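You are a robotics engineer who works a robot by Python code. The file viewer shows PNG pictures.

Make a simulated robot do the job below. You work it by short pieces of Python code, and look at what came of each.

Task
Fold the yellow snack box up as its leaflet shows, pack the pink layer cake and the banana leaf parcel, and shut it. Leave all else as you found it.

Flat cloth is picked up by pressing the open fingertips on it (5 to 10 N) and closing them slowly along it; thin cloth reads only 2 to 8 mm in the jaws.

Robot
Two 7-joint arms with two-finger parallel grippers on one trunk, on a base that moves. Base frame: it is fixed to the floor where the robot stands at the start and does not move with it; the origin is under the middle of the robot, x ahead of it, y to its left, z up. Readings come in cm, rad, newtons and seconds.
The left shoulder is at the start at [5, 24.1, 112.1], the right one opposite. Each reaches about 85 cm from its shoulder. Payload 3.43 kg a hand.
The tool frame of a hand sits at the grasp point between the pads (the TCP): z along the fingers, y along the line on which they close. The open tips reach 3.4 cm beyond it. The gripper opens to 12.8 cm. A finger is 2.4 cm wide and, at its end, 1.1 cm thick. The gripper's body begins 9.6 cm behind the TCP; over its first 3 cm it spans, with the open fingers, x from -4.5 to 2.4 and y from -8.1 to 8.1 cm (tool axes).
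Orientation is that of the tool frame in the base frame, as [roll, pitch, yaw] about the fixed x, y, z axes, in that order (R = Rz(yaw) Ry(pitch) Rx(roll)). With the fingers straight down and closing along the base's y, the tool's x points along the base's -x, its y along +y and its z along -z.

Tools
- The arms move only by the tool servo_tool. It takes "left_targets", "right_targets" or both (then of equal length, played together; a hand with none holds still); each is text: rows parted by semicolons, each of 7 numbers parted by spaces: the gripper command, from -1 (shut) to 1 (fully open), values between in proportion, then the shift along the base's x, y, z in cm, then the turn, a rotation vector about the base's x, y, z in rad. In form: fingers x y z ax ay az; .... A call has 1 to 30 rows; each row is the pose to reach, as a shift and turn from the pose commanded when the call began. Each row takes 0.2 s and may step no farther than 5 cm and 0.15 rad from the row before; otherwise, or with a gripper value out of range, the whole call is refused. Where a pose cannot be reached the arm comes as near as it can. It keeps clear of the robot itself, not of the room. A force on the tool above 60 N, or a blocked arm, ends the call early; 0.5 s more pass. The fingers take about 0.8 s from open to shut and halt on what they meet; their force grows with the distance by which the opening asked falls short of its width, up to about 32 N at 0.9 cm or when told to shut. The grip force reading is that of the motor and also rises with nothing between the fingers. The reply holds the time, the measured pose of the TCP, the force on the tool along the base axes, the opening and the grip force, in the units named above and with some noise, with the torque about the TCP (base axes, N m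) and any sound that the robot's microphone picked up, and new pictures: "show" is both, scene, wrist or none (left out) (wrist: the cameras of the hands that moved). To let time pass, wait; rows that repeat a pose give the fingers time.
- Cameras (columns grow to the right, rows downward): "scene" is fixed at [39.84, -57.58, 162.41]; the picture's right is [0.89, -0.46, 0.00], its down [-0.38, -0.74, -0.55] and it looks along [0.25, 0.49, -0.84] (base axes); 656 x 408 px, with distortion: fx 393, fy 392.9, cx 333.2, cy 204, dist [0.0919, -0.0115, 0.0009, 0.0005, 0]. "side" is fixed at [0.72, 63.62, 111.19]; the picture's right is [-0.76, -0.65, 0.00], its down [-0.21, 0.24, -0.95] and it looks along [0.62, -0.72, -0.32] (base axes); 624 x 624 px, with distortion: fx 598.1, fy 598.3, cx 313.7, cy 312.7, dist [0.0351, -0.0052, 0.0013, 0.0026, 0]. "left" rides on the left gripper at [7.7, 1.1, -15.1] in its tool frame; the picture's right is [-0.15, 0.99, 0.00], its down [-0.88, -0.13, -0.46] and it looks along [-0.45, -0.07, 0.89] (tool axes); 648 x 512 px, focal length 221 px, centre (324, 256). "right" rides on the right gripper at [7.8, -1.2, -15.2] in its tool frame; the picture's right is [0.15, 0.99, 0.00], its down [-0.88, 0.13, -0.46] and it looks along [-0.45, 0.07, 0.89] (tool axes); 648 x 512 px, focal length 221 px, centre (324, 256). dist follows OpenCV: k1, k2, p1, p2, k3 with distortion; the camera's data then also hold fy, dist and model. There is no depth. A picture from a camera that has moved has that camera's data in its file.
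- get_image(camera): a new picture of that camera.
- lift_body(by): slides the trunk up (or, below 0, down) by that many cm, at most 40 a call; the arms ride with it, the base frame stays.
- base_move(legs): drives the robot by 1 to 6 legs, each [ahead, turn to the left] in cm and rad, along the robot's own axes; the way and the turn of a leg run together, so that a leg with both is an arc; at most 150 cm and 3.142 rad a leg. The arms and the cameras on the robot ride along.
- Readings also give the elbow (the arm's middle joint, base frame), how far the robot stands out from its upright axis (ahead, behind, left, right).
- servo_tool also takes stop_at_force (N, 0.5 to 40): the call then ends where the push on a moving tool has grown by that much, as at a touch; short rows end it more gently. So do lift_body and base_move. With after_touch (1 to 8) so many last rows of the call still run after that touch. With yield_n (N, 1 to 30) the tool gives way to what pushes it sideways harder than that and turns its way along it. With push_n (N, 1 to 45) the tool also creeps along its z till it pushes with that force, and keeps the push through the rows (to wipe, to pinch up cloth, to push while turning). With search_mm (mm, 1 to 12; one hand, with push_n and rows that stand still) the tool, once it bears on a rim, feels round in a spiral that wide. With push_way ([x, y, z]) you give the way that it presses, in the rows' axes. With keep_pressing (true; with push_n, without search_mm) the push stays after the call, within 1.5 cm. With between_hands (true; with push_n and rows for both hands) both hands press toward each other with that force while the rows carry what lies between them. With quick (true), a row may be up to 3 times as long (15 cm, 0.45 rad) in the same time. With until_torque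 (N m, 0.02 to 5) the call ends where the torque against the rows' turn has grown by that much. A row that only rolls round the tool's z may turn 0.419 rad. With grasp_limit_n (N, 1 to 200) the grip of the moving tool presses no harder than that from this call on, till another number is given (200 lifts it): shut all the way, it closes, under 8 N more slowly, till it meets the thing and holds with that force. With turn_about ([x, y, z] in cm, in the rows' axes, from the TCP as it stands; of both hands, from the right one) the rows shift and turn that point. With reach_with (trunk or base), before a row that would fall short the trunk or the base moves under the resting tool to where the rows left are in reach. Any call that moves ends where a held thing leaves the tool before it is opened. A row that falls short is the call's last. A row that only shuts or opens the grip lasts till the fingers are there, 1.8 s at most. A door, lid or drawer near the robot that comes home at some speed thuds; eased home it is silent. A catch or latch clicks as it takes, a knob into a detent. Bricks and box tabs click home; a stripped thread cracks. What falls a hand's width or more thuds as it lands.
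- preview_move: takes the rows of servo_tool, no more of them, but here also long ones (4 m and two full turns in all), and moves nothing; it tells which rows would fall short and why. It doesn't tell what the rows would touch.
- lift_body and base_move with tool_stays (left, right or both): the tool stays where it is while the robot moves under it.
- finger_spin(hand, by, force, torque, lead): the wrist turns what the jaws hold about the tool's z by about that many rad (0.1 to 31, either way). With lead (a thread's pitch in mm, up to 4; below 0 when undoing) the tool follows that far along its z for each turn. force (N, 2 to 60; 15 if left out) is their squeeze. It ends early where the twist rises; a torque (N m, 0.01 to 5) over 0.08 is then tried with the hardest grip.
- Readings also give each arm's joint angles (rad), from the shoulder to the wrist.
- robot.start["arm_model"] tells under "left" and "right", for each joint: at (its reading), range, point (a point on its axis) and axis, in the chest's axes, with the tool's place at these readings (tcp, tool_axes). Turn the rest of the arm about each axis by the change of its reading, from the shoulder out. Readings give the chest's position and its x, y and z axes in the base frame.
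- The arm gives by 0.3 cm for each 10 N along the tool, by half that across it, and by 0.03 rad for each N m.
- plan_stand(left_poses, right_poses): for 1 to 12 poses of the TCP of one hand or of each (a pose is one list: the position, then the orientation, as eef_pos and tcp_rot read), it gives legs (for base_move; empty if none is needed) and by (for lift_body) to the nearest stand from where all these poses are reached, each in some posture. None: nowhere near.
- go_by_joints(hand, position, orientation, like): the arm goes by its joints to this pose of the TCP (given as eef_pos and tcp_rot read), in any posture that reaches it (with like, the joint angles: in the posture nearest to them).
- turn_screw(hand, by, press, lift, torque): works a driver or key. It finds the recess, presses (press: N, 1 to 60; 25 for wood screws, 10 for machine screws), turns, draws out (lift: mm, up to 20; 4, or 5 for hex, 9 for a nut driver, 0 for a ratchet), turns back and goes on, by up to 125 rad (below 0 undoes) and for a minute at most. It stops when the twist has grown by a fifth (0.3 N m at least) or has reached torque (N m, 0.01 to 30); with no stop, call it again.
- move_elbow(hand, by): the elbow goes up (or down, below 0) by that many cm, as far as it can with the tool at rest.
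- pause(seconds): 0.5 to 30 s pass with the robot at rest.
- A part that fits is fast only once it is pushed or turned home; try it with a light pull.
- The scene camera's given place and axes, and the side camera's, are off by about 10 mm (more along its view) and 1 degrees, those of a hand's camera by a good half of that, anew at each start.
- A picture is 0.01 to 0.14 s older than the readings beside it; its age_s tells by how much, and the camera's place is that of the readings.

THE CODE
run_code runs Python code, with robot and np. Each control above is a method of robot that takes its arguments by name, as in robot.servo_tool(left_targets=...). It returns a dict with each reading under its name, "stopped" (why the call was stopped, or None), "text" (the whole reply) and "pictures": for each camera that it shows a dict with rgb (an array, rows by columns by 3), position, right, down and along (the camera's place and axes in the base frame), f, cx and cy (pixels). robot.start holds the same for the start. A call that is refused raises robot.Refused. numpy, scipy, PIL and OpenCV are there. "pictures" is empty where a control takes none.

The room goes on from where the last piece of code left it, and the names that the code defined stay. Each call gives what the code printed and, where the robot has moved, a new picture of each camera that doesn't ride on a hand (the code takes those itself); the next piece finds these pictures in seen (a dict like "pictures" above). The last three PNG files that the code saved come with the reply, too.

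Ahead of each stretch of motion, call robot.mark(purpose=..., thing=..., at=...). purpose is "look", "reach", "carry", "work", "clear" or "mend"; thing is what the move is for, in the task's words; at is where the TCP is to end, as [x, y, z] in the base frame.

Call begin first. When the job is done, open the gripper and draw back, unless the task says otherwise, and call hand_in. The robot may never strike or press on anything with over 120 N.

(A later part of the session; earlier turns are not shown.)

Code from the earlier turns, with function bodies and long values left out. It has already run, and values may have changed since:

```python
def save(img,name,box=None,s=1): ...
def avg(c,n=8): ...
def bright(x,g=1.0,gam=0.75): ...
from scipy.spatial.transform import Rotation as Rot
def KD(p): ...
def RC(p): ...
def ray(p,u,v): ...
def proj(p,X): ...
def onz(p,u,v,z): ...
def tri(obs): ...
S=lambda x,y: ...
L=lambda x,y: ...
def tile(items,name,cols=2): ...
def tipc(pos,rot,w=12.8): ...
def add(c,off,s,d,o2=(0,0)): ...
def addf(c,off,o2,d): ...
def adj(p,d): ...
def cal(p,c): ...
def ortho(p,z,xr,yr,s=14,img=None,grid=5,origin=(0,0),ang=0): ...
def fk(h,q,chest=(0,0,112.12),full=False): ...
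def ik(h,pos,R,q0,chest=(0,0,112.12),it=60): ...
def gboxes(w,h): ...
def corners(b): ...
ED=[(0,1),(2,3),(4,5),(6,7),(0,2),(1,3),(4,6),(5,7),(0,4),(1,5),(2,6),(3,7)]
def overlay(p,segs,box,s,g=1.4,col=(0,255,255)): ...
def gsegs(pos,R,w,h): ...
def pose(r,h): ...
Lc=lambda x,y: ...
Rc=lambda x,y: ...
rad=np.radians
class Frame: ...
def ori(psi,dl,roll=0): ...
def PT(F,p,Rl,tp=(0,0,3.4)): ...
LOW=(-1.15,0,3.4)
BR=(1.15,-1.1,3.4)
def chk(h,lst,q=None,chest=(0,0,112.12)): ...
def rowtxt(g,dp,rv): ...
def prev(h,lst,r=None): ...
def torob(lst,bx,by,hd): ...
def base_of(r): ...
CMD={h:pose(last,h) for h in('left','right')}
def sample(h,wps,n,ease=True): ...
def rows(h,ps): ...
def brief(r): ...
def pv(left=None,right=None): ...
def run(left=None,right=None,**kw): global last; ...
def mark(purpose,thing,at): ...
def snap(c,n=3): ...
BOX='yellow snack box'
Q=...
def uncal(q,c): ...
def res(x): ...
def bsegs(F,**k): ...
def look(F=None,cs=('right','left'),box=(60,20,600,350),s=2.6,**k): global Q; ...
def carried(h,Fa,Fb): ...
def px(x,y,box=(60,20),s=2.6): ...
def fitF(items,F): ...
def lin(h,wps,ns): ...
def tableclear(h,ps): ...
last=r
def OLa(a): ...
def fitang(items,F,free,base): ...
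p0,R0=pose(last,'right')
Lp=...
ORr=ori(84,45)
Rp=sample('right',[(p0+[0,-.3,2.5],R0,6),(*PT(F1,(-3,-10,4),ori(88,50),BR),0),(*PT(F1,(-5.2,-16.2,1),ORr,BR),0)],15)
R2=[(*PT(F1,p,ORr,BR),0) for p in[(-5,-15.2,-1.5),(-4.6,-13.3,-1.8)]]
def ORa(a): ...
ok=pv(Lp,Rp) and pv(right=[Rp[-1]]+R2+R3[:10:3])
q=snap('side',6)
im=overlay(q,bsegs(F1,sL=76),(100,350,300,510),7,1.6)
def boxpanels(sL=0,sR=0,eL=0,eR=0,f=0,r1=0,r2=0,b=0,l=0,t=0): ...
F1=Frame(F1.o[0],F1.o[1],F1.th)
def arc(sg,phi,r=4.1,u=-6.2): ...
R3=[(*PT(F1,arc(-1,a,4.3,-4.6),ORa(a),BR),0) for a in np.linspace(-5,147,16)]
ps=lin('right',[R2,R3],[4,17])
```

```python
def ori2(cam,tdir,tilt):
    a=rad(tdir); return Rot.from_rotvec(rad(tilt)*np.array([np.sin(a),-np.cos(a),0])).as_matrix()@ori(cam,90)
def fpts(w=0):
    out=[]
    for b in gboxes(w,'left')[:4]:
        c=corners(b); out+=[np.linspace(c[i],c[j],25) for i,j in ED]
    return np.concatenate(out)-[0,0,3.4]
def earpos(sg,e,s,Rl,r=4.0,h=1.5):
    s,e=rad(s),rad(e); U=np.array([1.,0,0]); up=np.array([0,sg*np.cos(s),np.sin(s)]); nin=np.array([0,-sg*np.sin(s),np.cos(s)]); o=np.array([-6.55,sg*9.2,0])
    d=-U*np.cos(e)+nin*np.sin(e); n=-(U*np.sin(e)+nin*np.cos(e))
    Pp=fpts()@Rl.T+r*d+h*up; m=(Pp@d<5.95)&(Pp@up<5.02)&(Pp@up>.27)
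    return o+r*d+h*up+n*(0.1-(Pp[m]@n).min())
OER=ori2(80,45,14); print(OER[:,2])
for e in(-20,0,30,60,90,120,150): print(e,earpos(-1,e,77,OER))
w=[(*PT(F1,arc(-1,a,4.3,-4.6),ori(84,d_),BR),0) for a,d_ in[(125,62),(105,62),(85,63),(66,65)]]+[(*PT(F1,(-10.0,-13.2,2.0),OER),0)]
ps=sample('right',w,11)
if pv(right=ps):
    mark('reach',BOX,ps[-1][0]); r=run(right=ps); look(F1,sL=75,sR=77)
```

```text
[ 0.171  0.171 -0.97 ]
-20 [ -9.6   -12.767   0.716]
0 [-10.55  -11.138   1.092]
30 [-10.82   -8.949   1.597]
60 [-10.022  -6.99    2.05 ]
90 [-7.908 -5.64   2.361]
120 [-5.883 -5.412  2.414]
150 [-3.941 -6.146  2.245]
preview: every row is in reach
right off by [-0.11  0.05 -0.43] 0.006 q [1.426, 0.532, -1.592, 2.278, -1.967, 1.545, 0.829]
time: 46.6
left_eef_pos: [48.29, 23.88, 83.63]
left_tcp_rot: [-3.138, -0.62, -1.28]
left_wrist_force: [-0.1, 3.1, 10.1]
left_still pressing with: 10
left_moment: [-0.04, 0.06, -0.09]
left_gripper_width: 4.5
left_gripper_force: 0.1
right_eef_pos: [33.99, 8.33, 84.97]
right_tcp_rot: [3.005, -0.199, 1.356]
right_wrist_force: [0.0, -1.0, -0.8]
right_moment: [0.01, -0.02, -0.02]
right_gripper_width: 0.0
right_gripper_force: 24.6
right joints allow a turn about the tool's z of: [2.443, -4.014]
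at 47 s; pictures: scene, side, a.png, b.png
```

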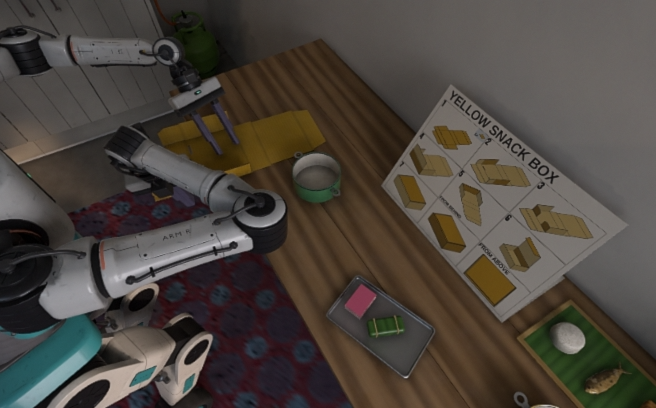

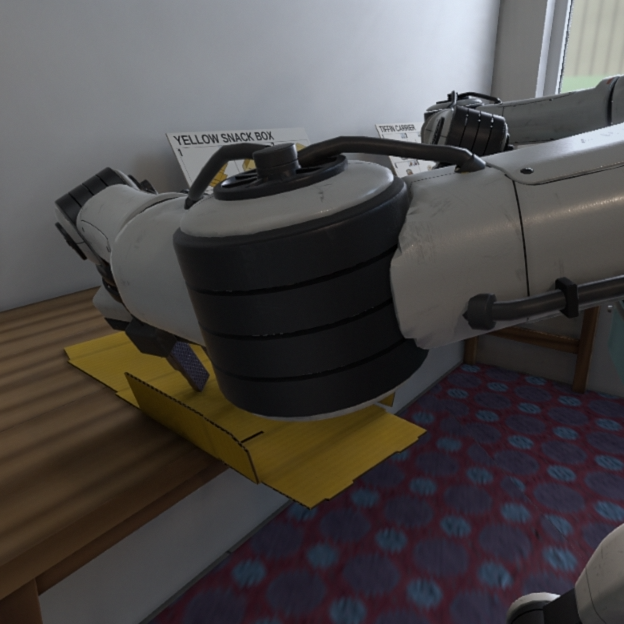

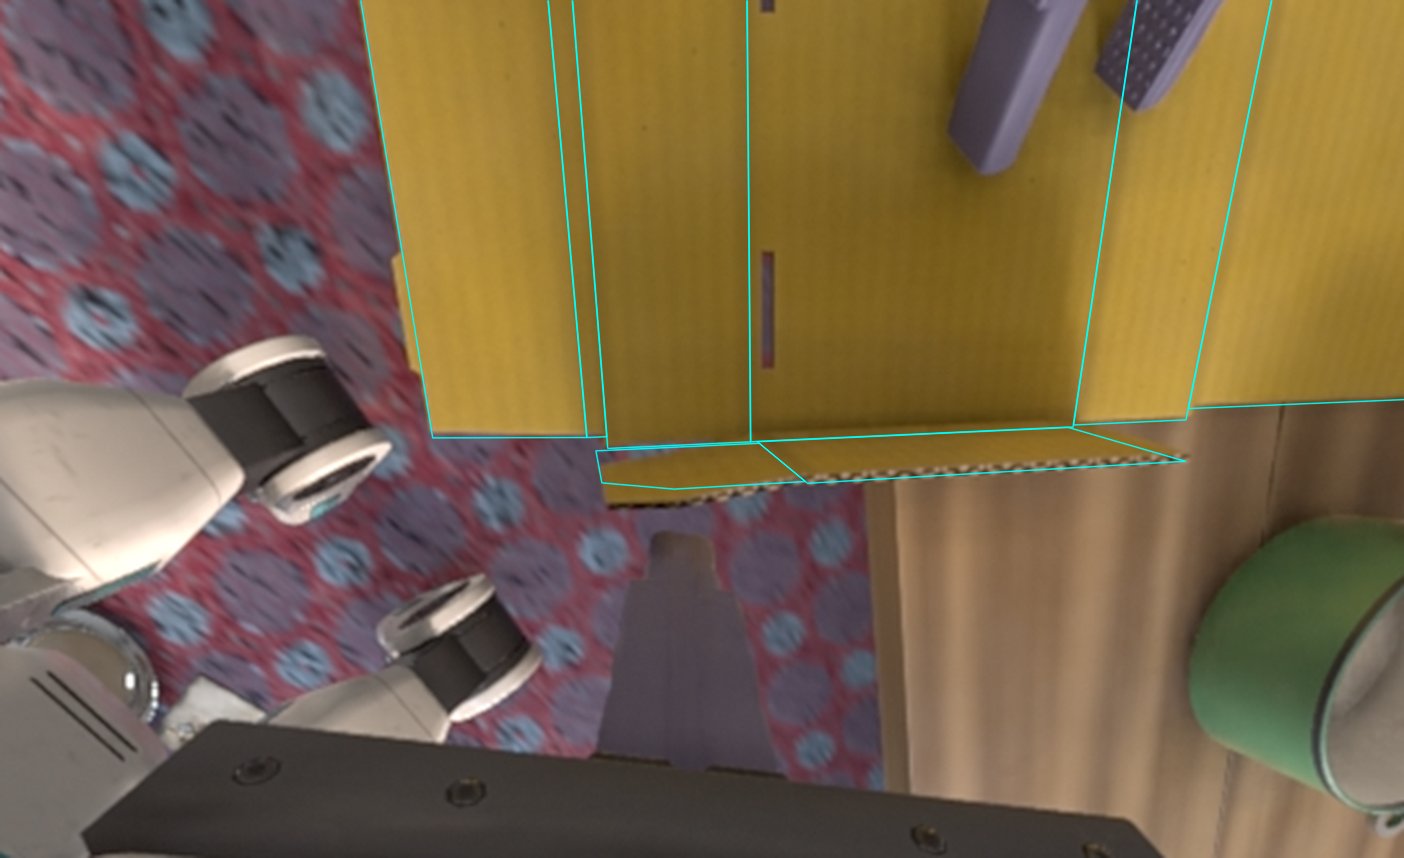

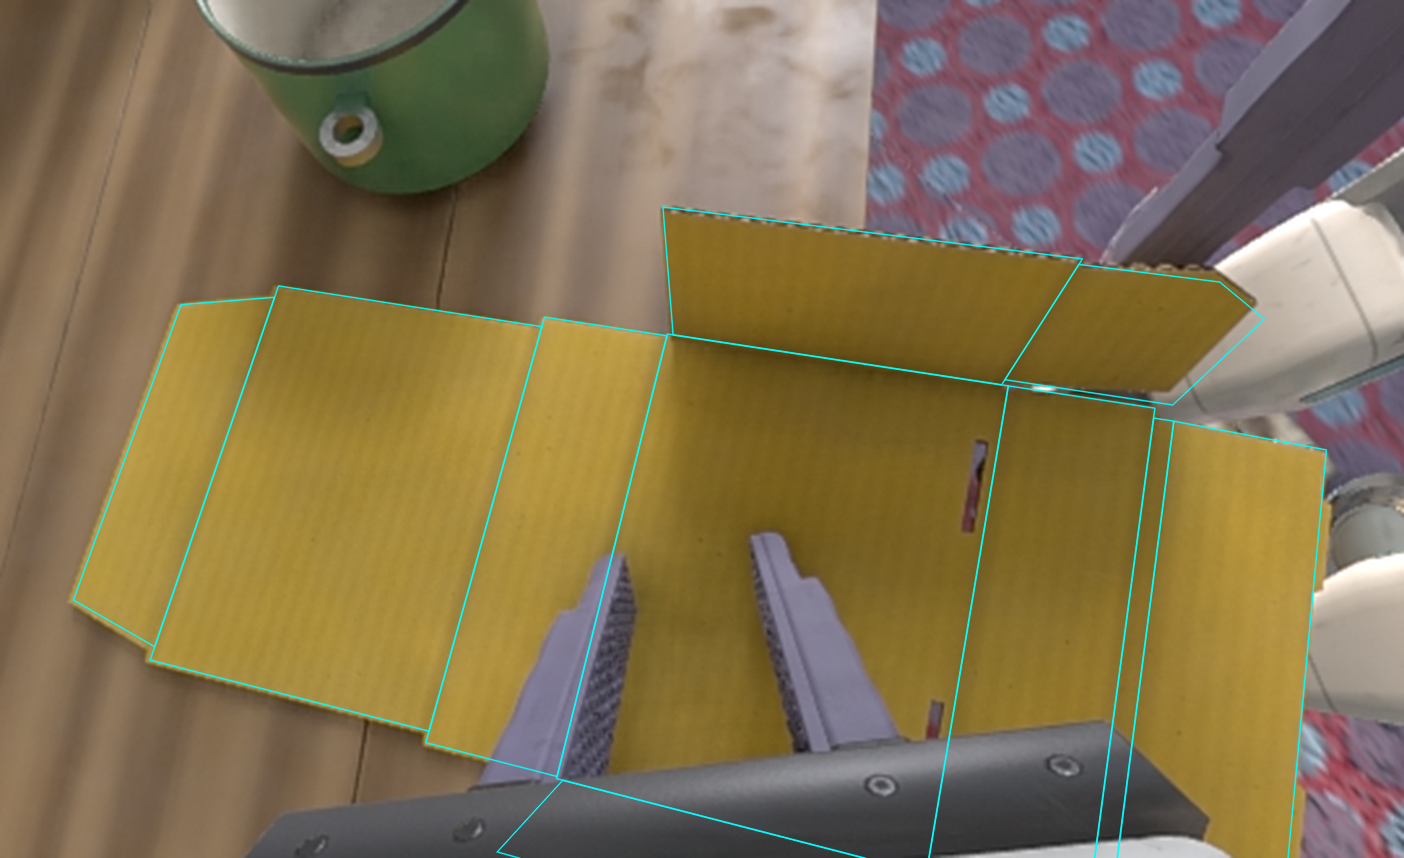

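```python
def sdef(e,s0): return s0+3*np.sin(rad(2*e))*(e<90)-8*max(0,-np.cos(rad(e)))/.85
def earw(sg,es,s0,Rl):
    out=[]
    for e in es:
        p=earpos(sg,e,sdef(e,s0),Rl,r=4.0,h=1.3); p[2]=1.6+0.3*np.clip(e/90,0,1); out.append((*PT(F1,p,Rl),0))
    return out
ps=sample('right',earw(-1,np.linspace(0,156,14),78,OER),16)
if pv(right=ps):
    mark('work',BOX,ps[-1][0]); r=run(right=ps); look(F1,sL=75,sR=70,eR=156)
```

```text
preview: every row is in reach
right off by [-0.07  0.15 -0.39] 0.007 q [1.431, 0.422, -1.56, 1.923, -1.927, 1.482, 0.592]
time: 50.2
left_eef_pos: [48.29, 23.86, 83.63]
left_tcp_rot: [-3.139, -0.618, -1.279]
left_wrist_force: [-0.1, 1.6, 9.4]
left_still pressing with: 10
left_moment: [-0.06, 0.08, -0.04]
left_gripper_width: 4.5
left_gripper_force: 0.0
right_eef_pos: [40.79, 14.57, 84.91]
right_tcp_rot: [3.006, -0.198, 1.355]
right_wrist_force: [-0.3, 0.5, -0.1]
right_moment: [0.02, 0.02, 0.02]
right_gripper_width: 0.0
right_gripper_force: 24.8
right joints allow a turn about the tool's z of: [2.793, -3.665]
at 50 s; pictures: scene, side, a.png, b.png
```

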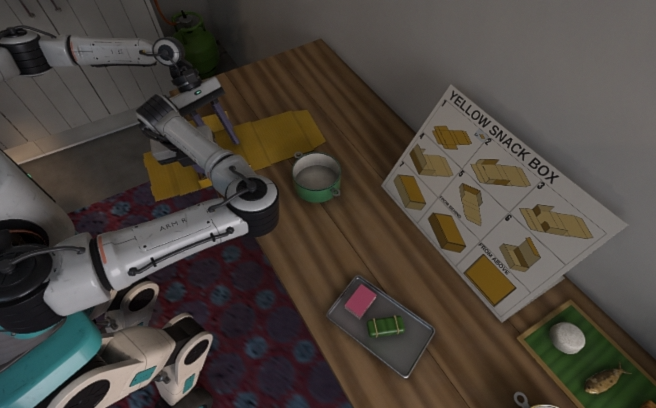

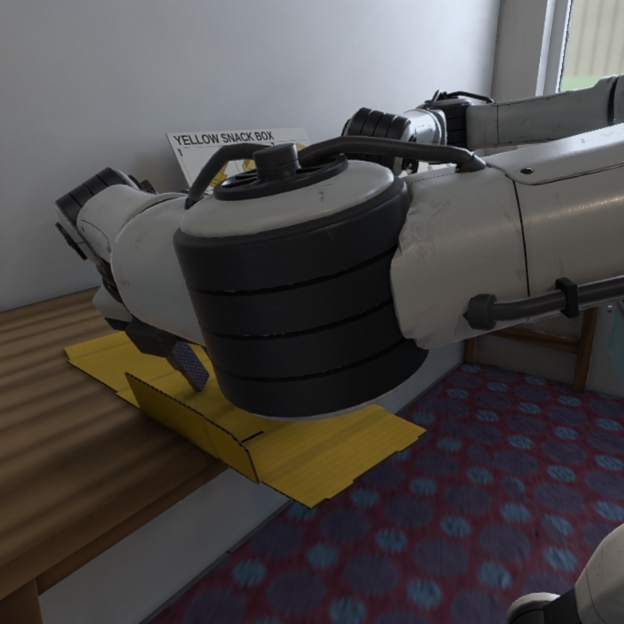

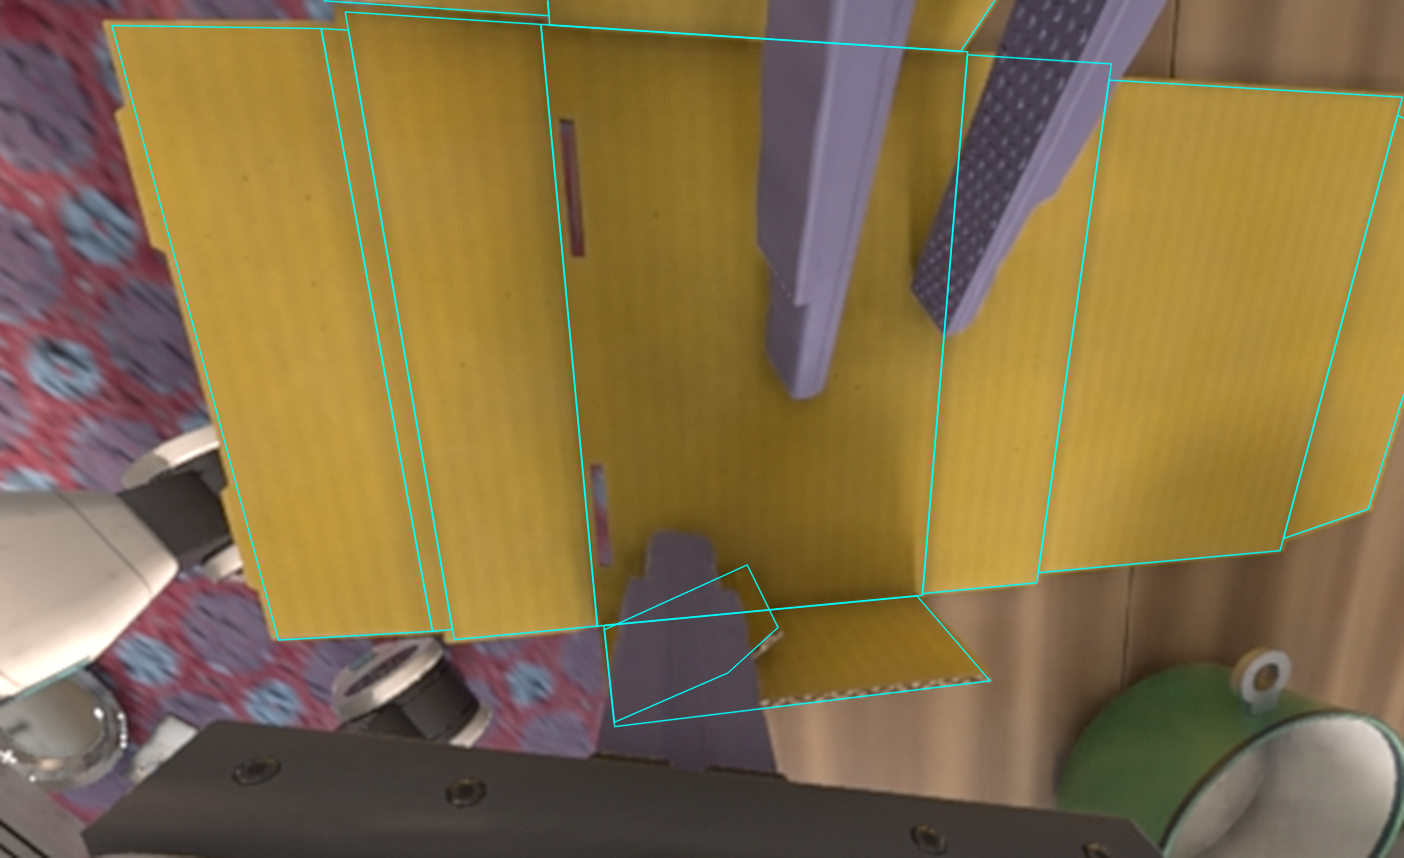

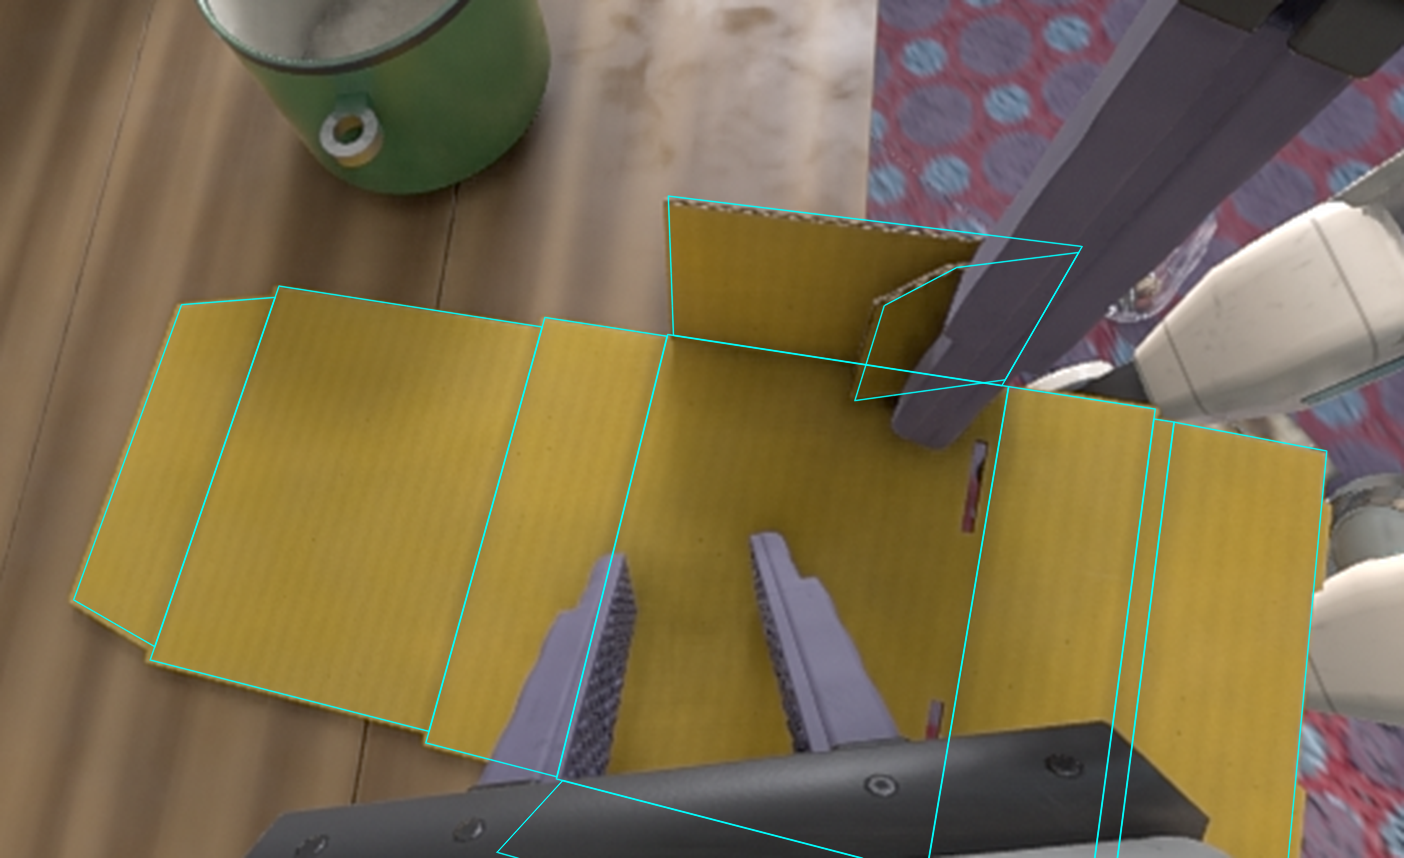

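```python
OEL=ori2(-72,-40,14); OHR=ori(90,50)
CMD['left']=pose(last,'left'); p0,R0=CMD['left']
Lp=sample('left',[(p0+[0,.2,2.5],R0,4.5),(*PT(F1,(0,5,8),ori(-70,60)),1),(*PT(F1,(-6,11.5,8.2),OEL),0),(*PT(F1,(-9.6,13.2,5.5),OEL),0),(*PT(F1,(-10,13.1,1.8),OEL),0)],16)
Rp=lin('right',[[(*PT(F1,(-5.4,-5.3,2.0),OER),0),(*PT(F1,(-6.7,-3.8,2.3),OER),0),(*PT(F1,(-6.0,-1.1,3.2),OER),0)],[(*PT(F1,(-1.5,-0.5,3.2),ori2(85,70,22)),0.5),(*PT(F1,(3.2,-1.4,1.8),OHR,LOW),3),(*PT(F1,(3.7,-1.5,0.7),OHR,LOW),3)]],[7,9])
if pv(Lp,Rp):
    mark('reach',BOX,Rp[-1][0]); r=run(Lp,Rp)
    if not r['stopped']:
        p,R=CMD['right']; mark('work',BOX,p-[0,0,.5]); r=run(right=[(p-[0,0,.2],R,3),(p-[0,0,.4],R,3),(p-[0,0,.4],R,3)],push_n=15,push_way=[0,0,-1],keep_pressing=True)
    look(F1,sL=75,sR=77,eR=83)
```

```text
preview: every row is in reach
left off by [-0.21 -0.08 -0.51] 0.005 q [1.47, 0.885, -1.583, 1.852, -1.609, 1.262, -0.764]
right off by [ 0.01  0.06 -0.58] 0.014 q [1.216, 0.665, -1.426, 1.738, -1.819, 0.855, -0.054]
time: 54.5
left_eef_pos: [35.26, 35.58, 84.69]
left_tcp_rot: [-3.01, -0.207, -1.317]
left_wrist_force: [-0.2, -0.5, 0.2]
left_moment: [0.01, -0.01, 0.0]
left_gripper_width: 0.01
left_gripper_force: 25.5
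right_eef_pos: [48.94, 18.57, 83.56]
right_tcp_rot: [-3.136, -0.685, 1.518]
right_wrist_force: [0.0, 0.4, 1.1]
right_moment: [-0.03, -0.03, -0.03]
right_gripper_width: 2.91
right_gripper_force: 0.5
left joints allow a turn about the tool's z of: [2.094, -3.665]
right joints allow a turn about the tool's z of: [3.142, -2.967]
right off by [ 0.01  0.09 -0.11] 0.008 q [1.203, 0.672, -1.422, 1.742, -1.824, 0.831, -0.065]
time: 55.4
left_eef_pos: [35.12, 35.51, 84.72]
left_tcp_rot: [-3.008, -0.207, -1.317]
left_wrist_force: [0.8, 0.0, -0.1]
left_moment: [0.01, -0.04, 0.03]
left_gripper_width: 0.01
left_gripper_force: 25.1
right_eef_pos: [48.94, 18.6, 83.63]
right_tcp_rot: [-3.14, -0.706, 1.52]
right_wrist_force: [-2.6, -4.3, 16.9]
right_still pressing with: 15
right_moment: [0.04, 0.09, -0.03]
right_gripper_width: 2.91
right_gripper_force: 0.1
right joints allow a turn about the tool's z of: [3.84, -2.967]
at 55 s; pictures: scene, side, a.png, b.png
```

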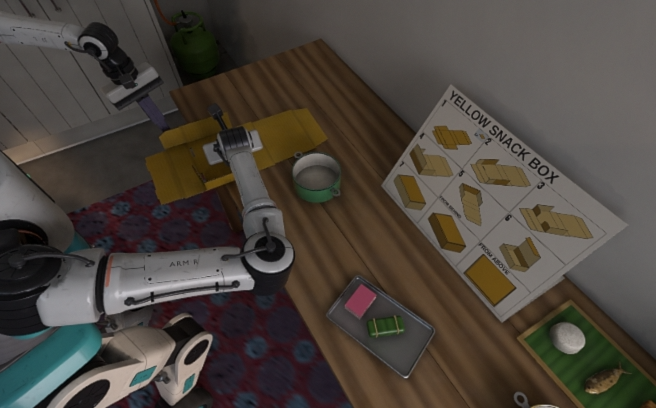

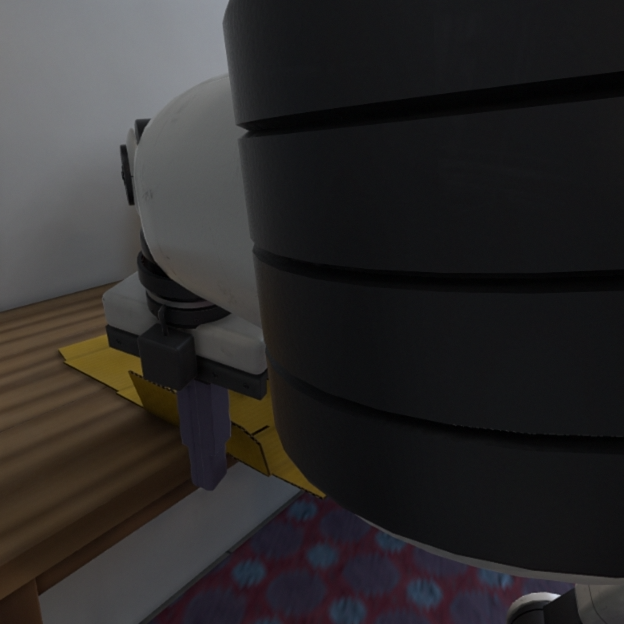

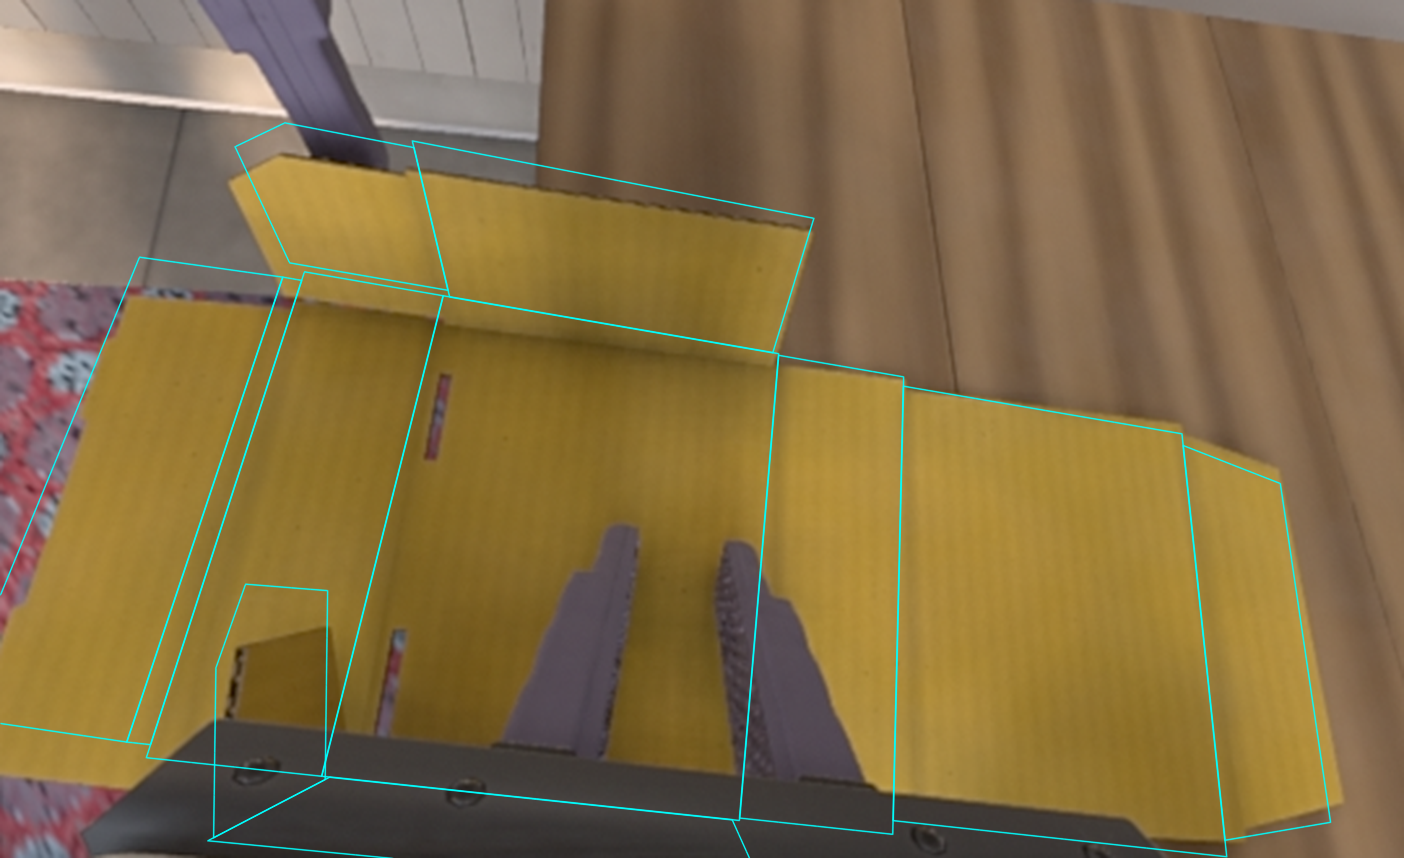

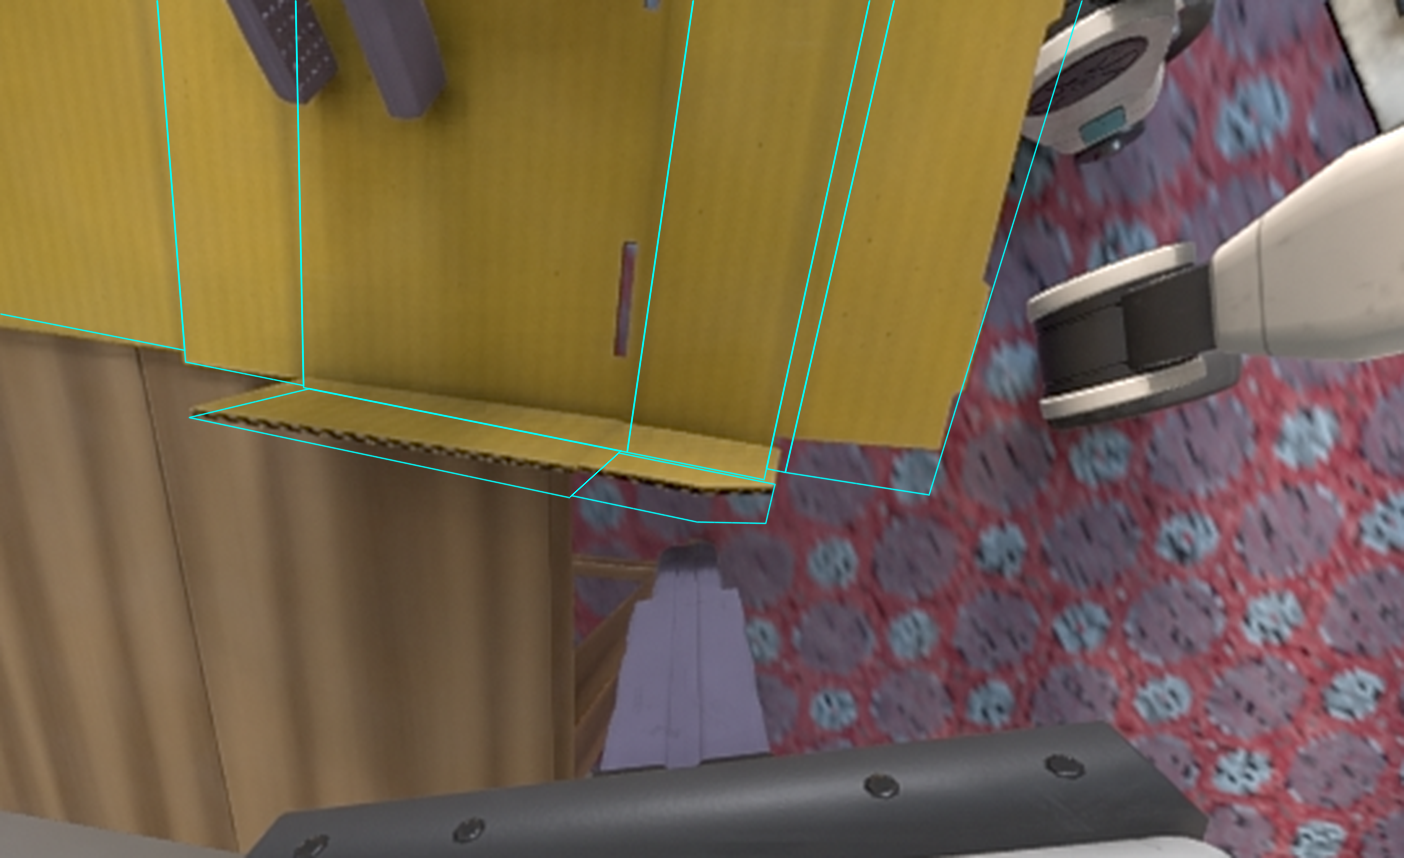

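```python
F1=fitF([('right',(446,375),(-6.2,6.82)),('right',(400,630),(-6.2,-3.22)),('right',(1181,424),(24.9,8.67)),('right',(902,378),(12.2,9.12)),('left',(620,355),(-6.2,6.82)),('left',(186,362),(12.2,9.12))],F1)
fitang([('right',(331,628),'eR',1),('right',(240,648),'eR',2)],F1,['sR','eR'],dict(sR=77,eR=80))
ps=sample('left',earw(1,np.linspace(0,158,14),75,OEL),17)
if pv(left=ps):
    mark('work',BOX,ps[-1][0]); r=run(left=ps); look(F1,sL=69,eL=158,sR=77,eR=80)
```

```text
fit [45.803 20.755 -0.001] rms 0.1011937254408429
{'sR': np.float64(71.5), 'eR': np.float64(82.3)} res [-1.2  0.4  0.9  0.1]
preview: every row is in reach
left off by [-0.18 -0.02 -0.42] 0.006 q [1.489, 0.592, -1.592, 1.698, -1.649, 1.271, -0.569]
time: 60.0
left_eef_pos: [41.54, 28.22, 84.88]
left_tcp_rot: [-3.007, -0.202, -1.271]
left_wrist_force: [0.6, -0.9, 1.1]
left_moment: [-0.01, -0.04, -0.05]
left_gripper_width: 0.01
left_gripper_force: 25.1
right_eef_pos: [48.79, 18.47, 83.67]
right_tcp_rot: [3.141, -0.706, 1.522]
right_wrist_force: [-2.0, -3.9, 15.1]
right_still pressing with: 15
right_moment: [0.05, 0.05, 0.0]
right_gripper_width: 2.91
right_gripper_force: 0.1
left joints allow a turn about the tool's z of: [2.443, -3.491]
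at 60 s; pictures: scene, side, a.png, b.png
```

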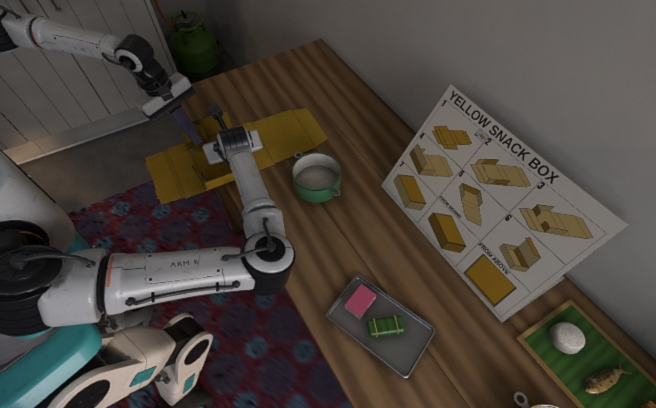

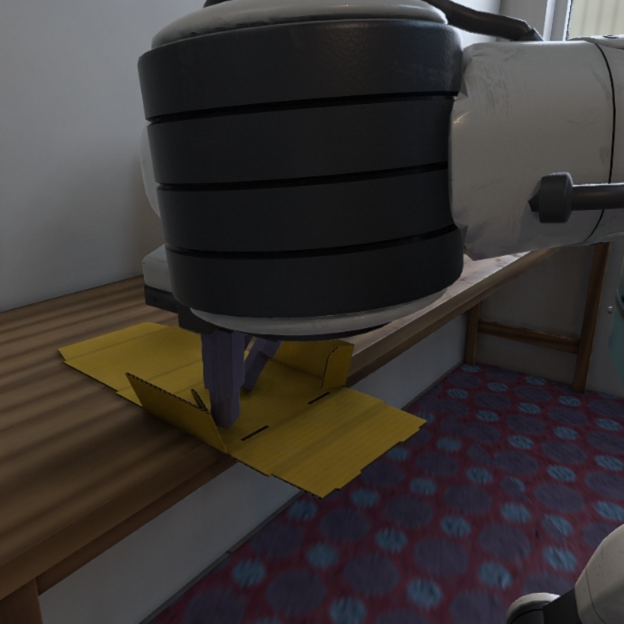

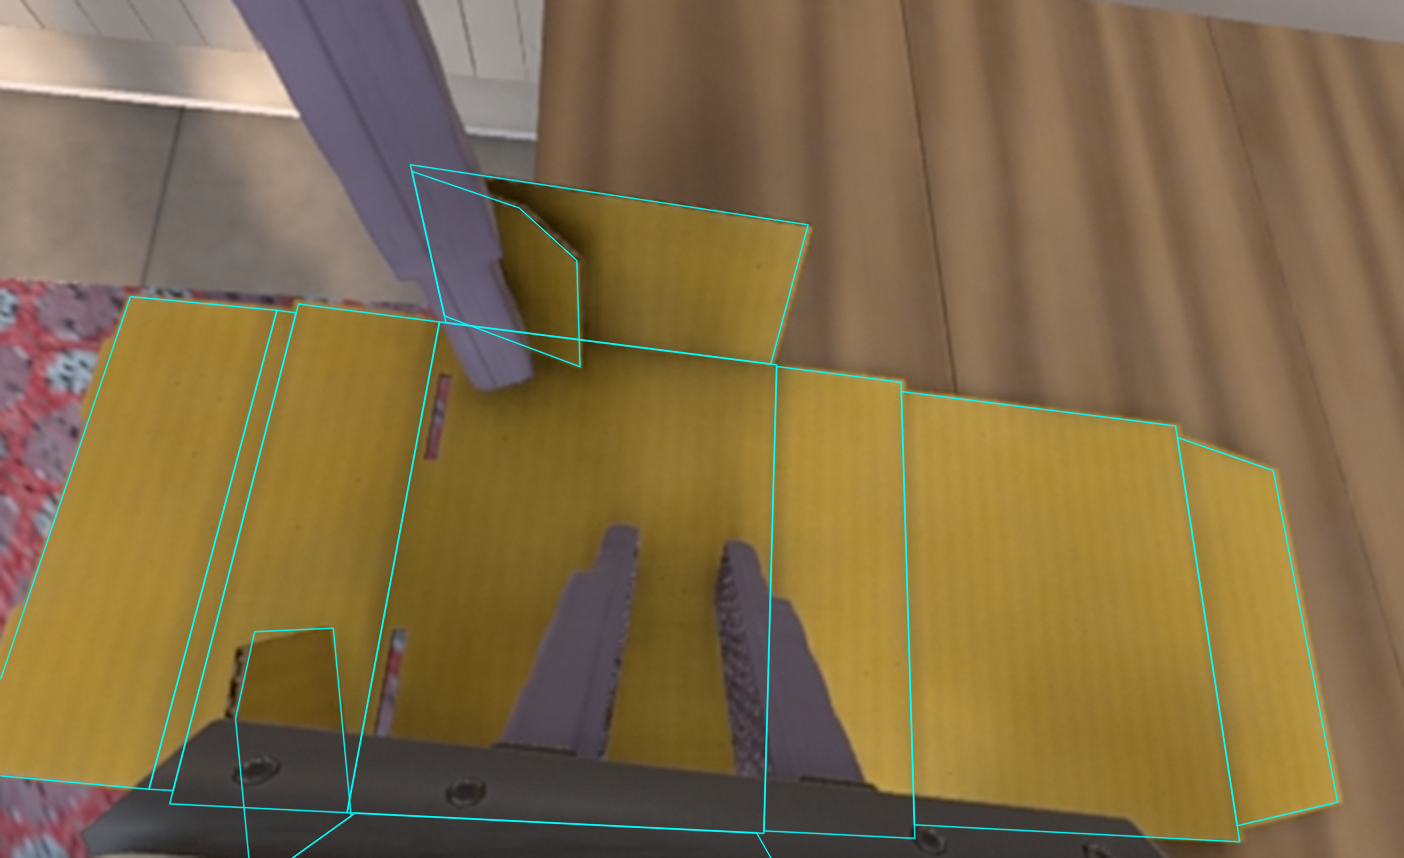

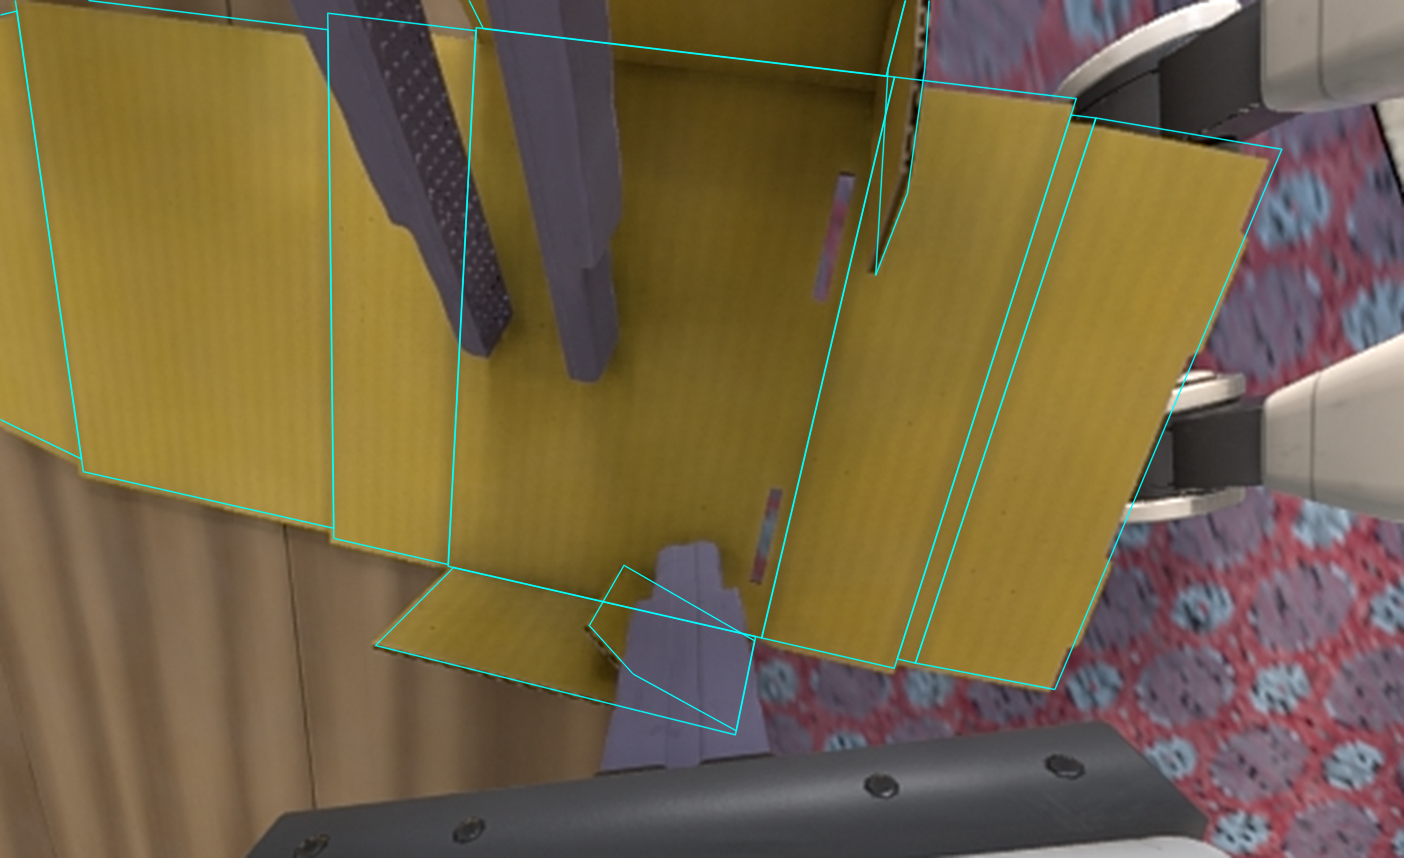

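```python
F1=Frame(F1.o[0]-.03,F1.o[1]+.08,F1.th)
OF=ori(-88,42); CF=(1.15,-1.1,1.1)
def farc(f,r=4.7,v=9.1): return (-6.8-r*np.cos(rad(f))-.09*np.sin(rad(f)),v,r*np.sin(rad(f))-.09*np.cos(rad(f)))
w=earw(1,[130,105,80],75,OEL)+[(*PT(F1,(-11.6,8,2.0),ori2(-78,-60,24)),0),(*PT(F1,(-12.6,11.8,1.3),ori(-86,52)),0),(*PT(F1,(-11.5,12.2,0.0),OF,CF),0),(*PT(F1,(-11.5,9.6,-0.9),OF,CF),0)]
ps=sample('left',w,17); print(tableclear('left',ps))
if pv(left=ps):
    mark('reach',BOX,ps[-1][0]); r=run(left=ps); look(F1,sL=73,eL=82,sR=74,eR=81)
```

```text
1.74
preview: every row is in reach
left off by [-0.24 -0.04 -0.47] 0.007 q [1.115, 0.859, -1.45, 1.431, -0.965, 1.244, -1.637]
time: 63.9
left_eef_pos: [32.89, 31.96, 78.61]
left_tcp_rot: [-3.136, -0.834, -1.537]
left_wrist_force: [-0.1, -0.6, 0.9]
left_moment: [0.0, 0.03, -0.03]
left_gripper_width: 0.01
left_gripper_force: 24.8
right_eef_pos: [48.79, 18.5, 83.67]
right_tcp_rot: [3.137, -0.708, 1.523]
right_wrist_force: [-0.6, -2.6, 15.2]
right_still pressing with: 15
right_moment: [0.03, 0.04, 0.01]
right_gripper_width: 2.91
right_gripper_force: 0.0
left joints allow a turn about the tool's z of: [1.396, -5.061]
at 64 s; pictures: scene, side, a.png, b.png
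```

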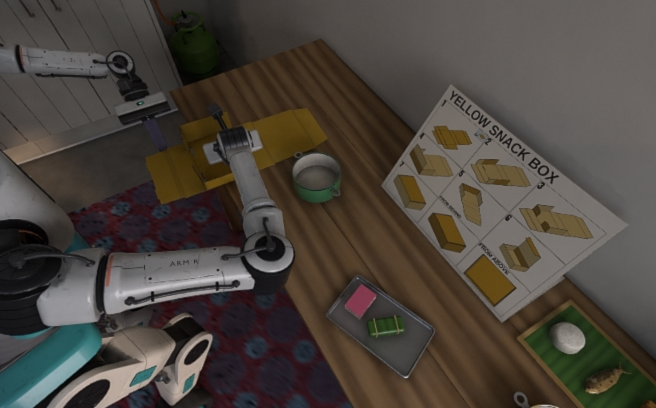

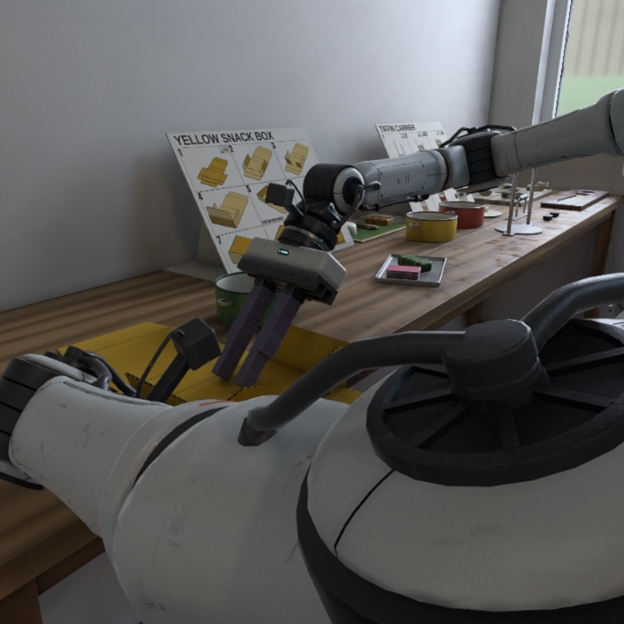

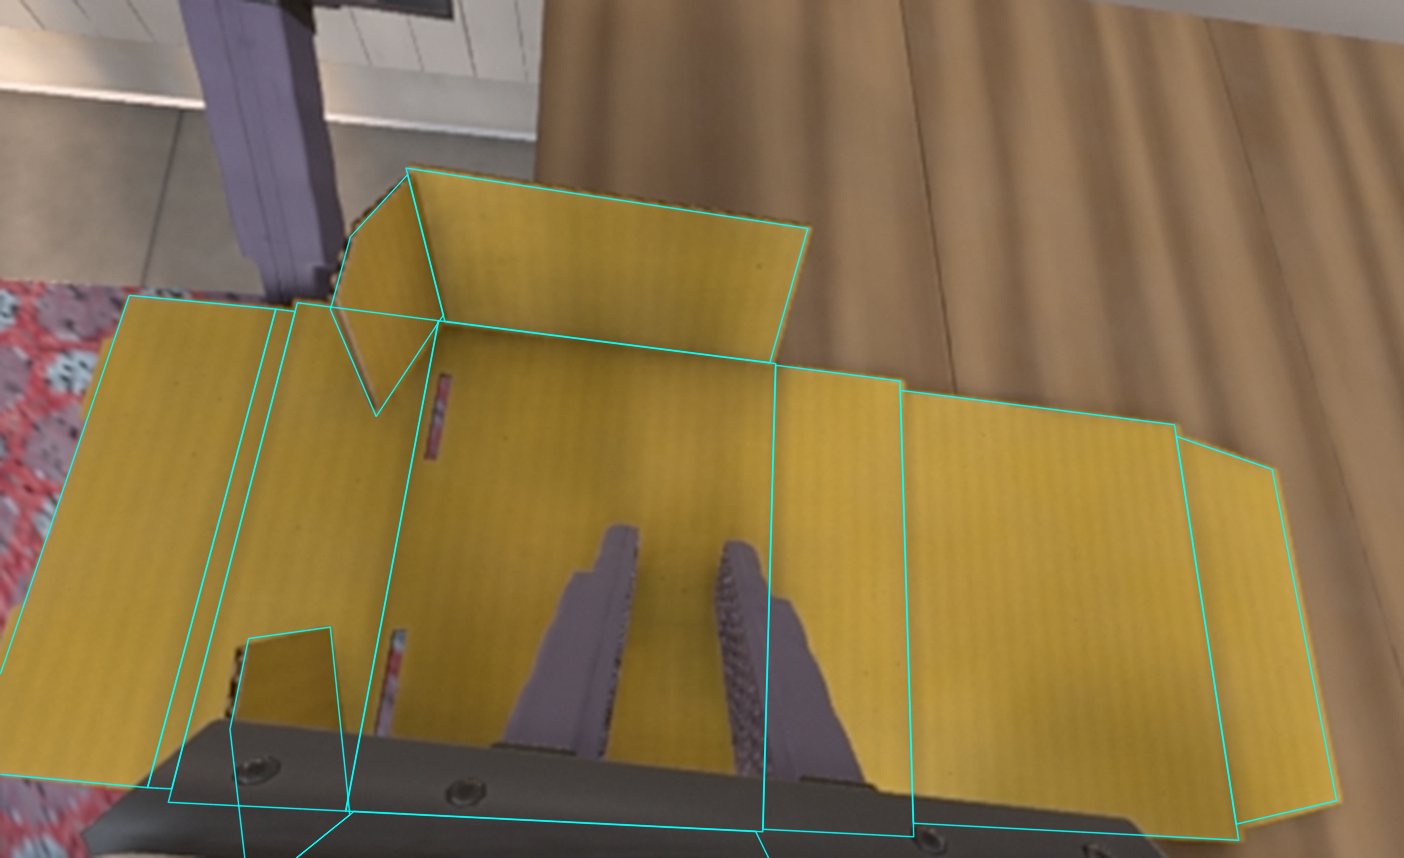

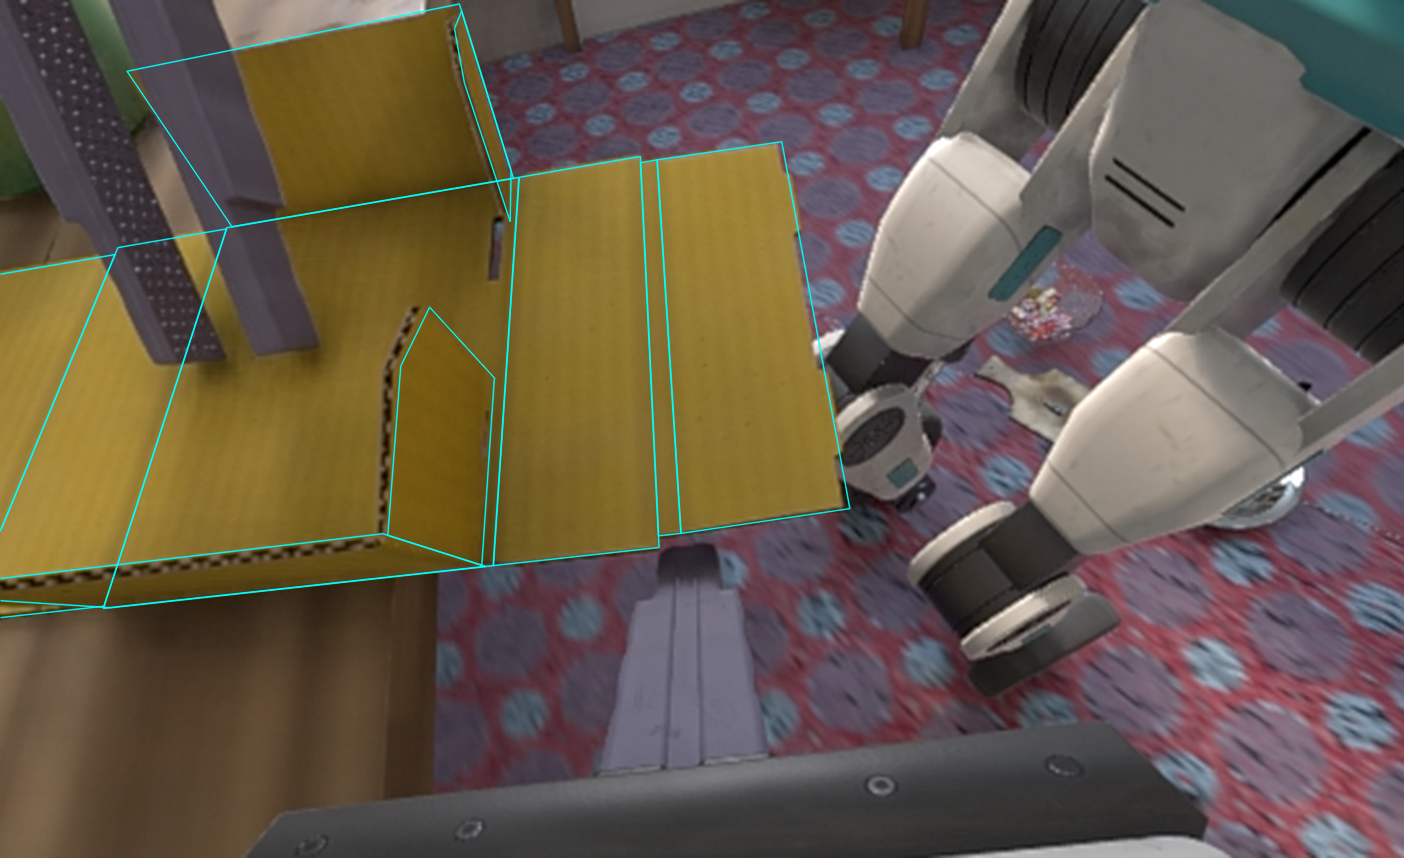

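```python
ps=sample('left',[(*PT(F1,farc(f_,4.4,9.35),OF,CF),0) for f_ in np.linspace(0,92,11)],11)
if pv(left=ps):
    mark('work',BOX,ps[-1][0]); r=run(left=ps); look(F1,sL=72,eL=90,sR=72,eR=90,f=90)
```

```text
preview: every row is in reach
left off by [-0.32  0.09 -0.15] 0.006 q [1.227, 0.754, -1.407, 1.316, -0.948, 1.354, -1.559]
time: 66.4
left_eef_pos: [37.57, 31.83, 84.23]
left_tcp_rot: [-3.135, -0.836, -1.539]
left_wrist_force: [-3.8, 0.6, 2.8]
left_moment: [-0.02, -0.03, -0.04]
left_gripper_width: 0.01
left_gripper_force: 24.7
right_eef_pos: [49.09, 18.58, 83.57]
right_tcp_rot: [3.137, -0.709, 1.521]
right_wrist_force: [1.0, -1.9, 14.8]
right_still pressing with: 15
right_moment: [0.18, 0.0, -0.11]
right_gripper_width: 2.9
right_gripper_force: 0.1
left joints allow a turn about the tool's z of: [1.396, -5.061]
at 66 s; pictures: scene, side, a.png, b.png
```

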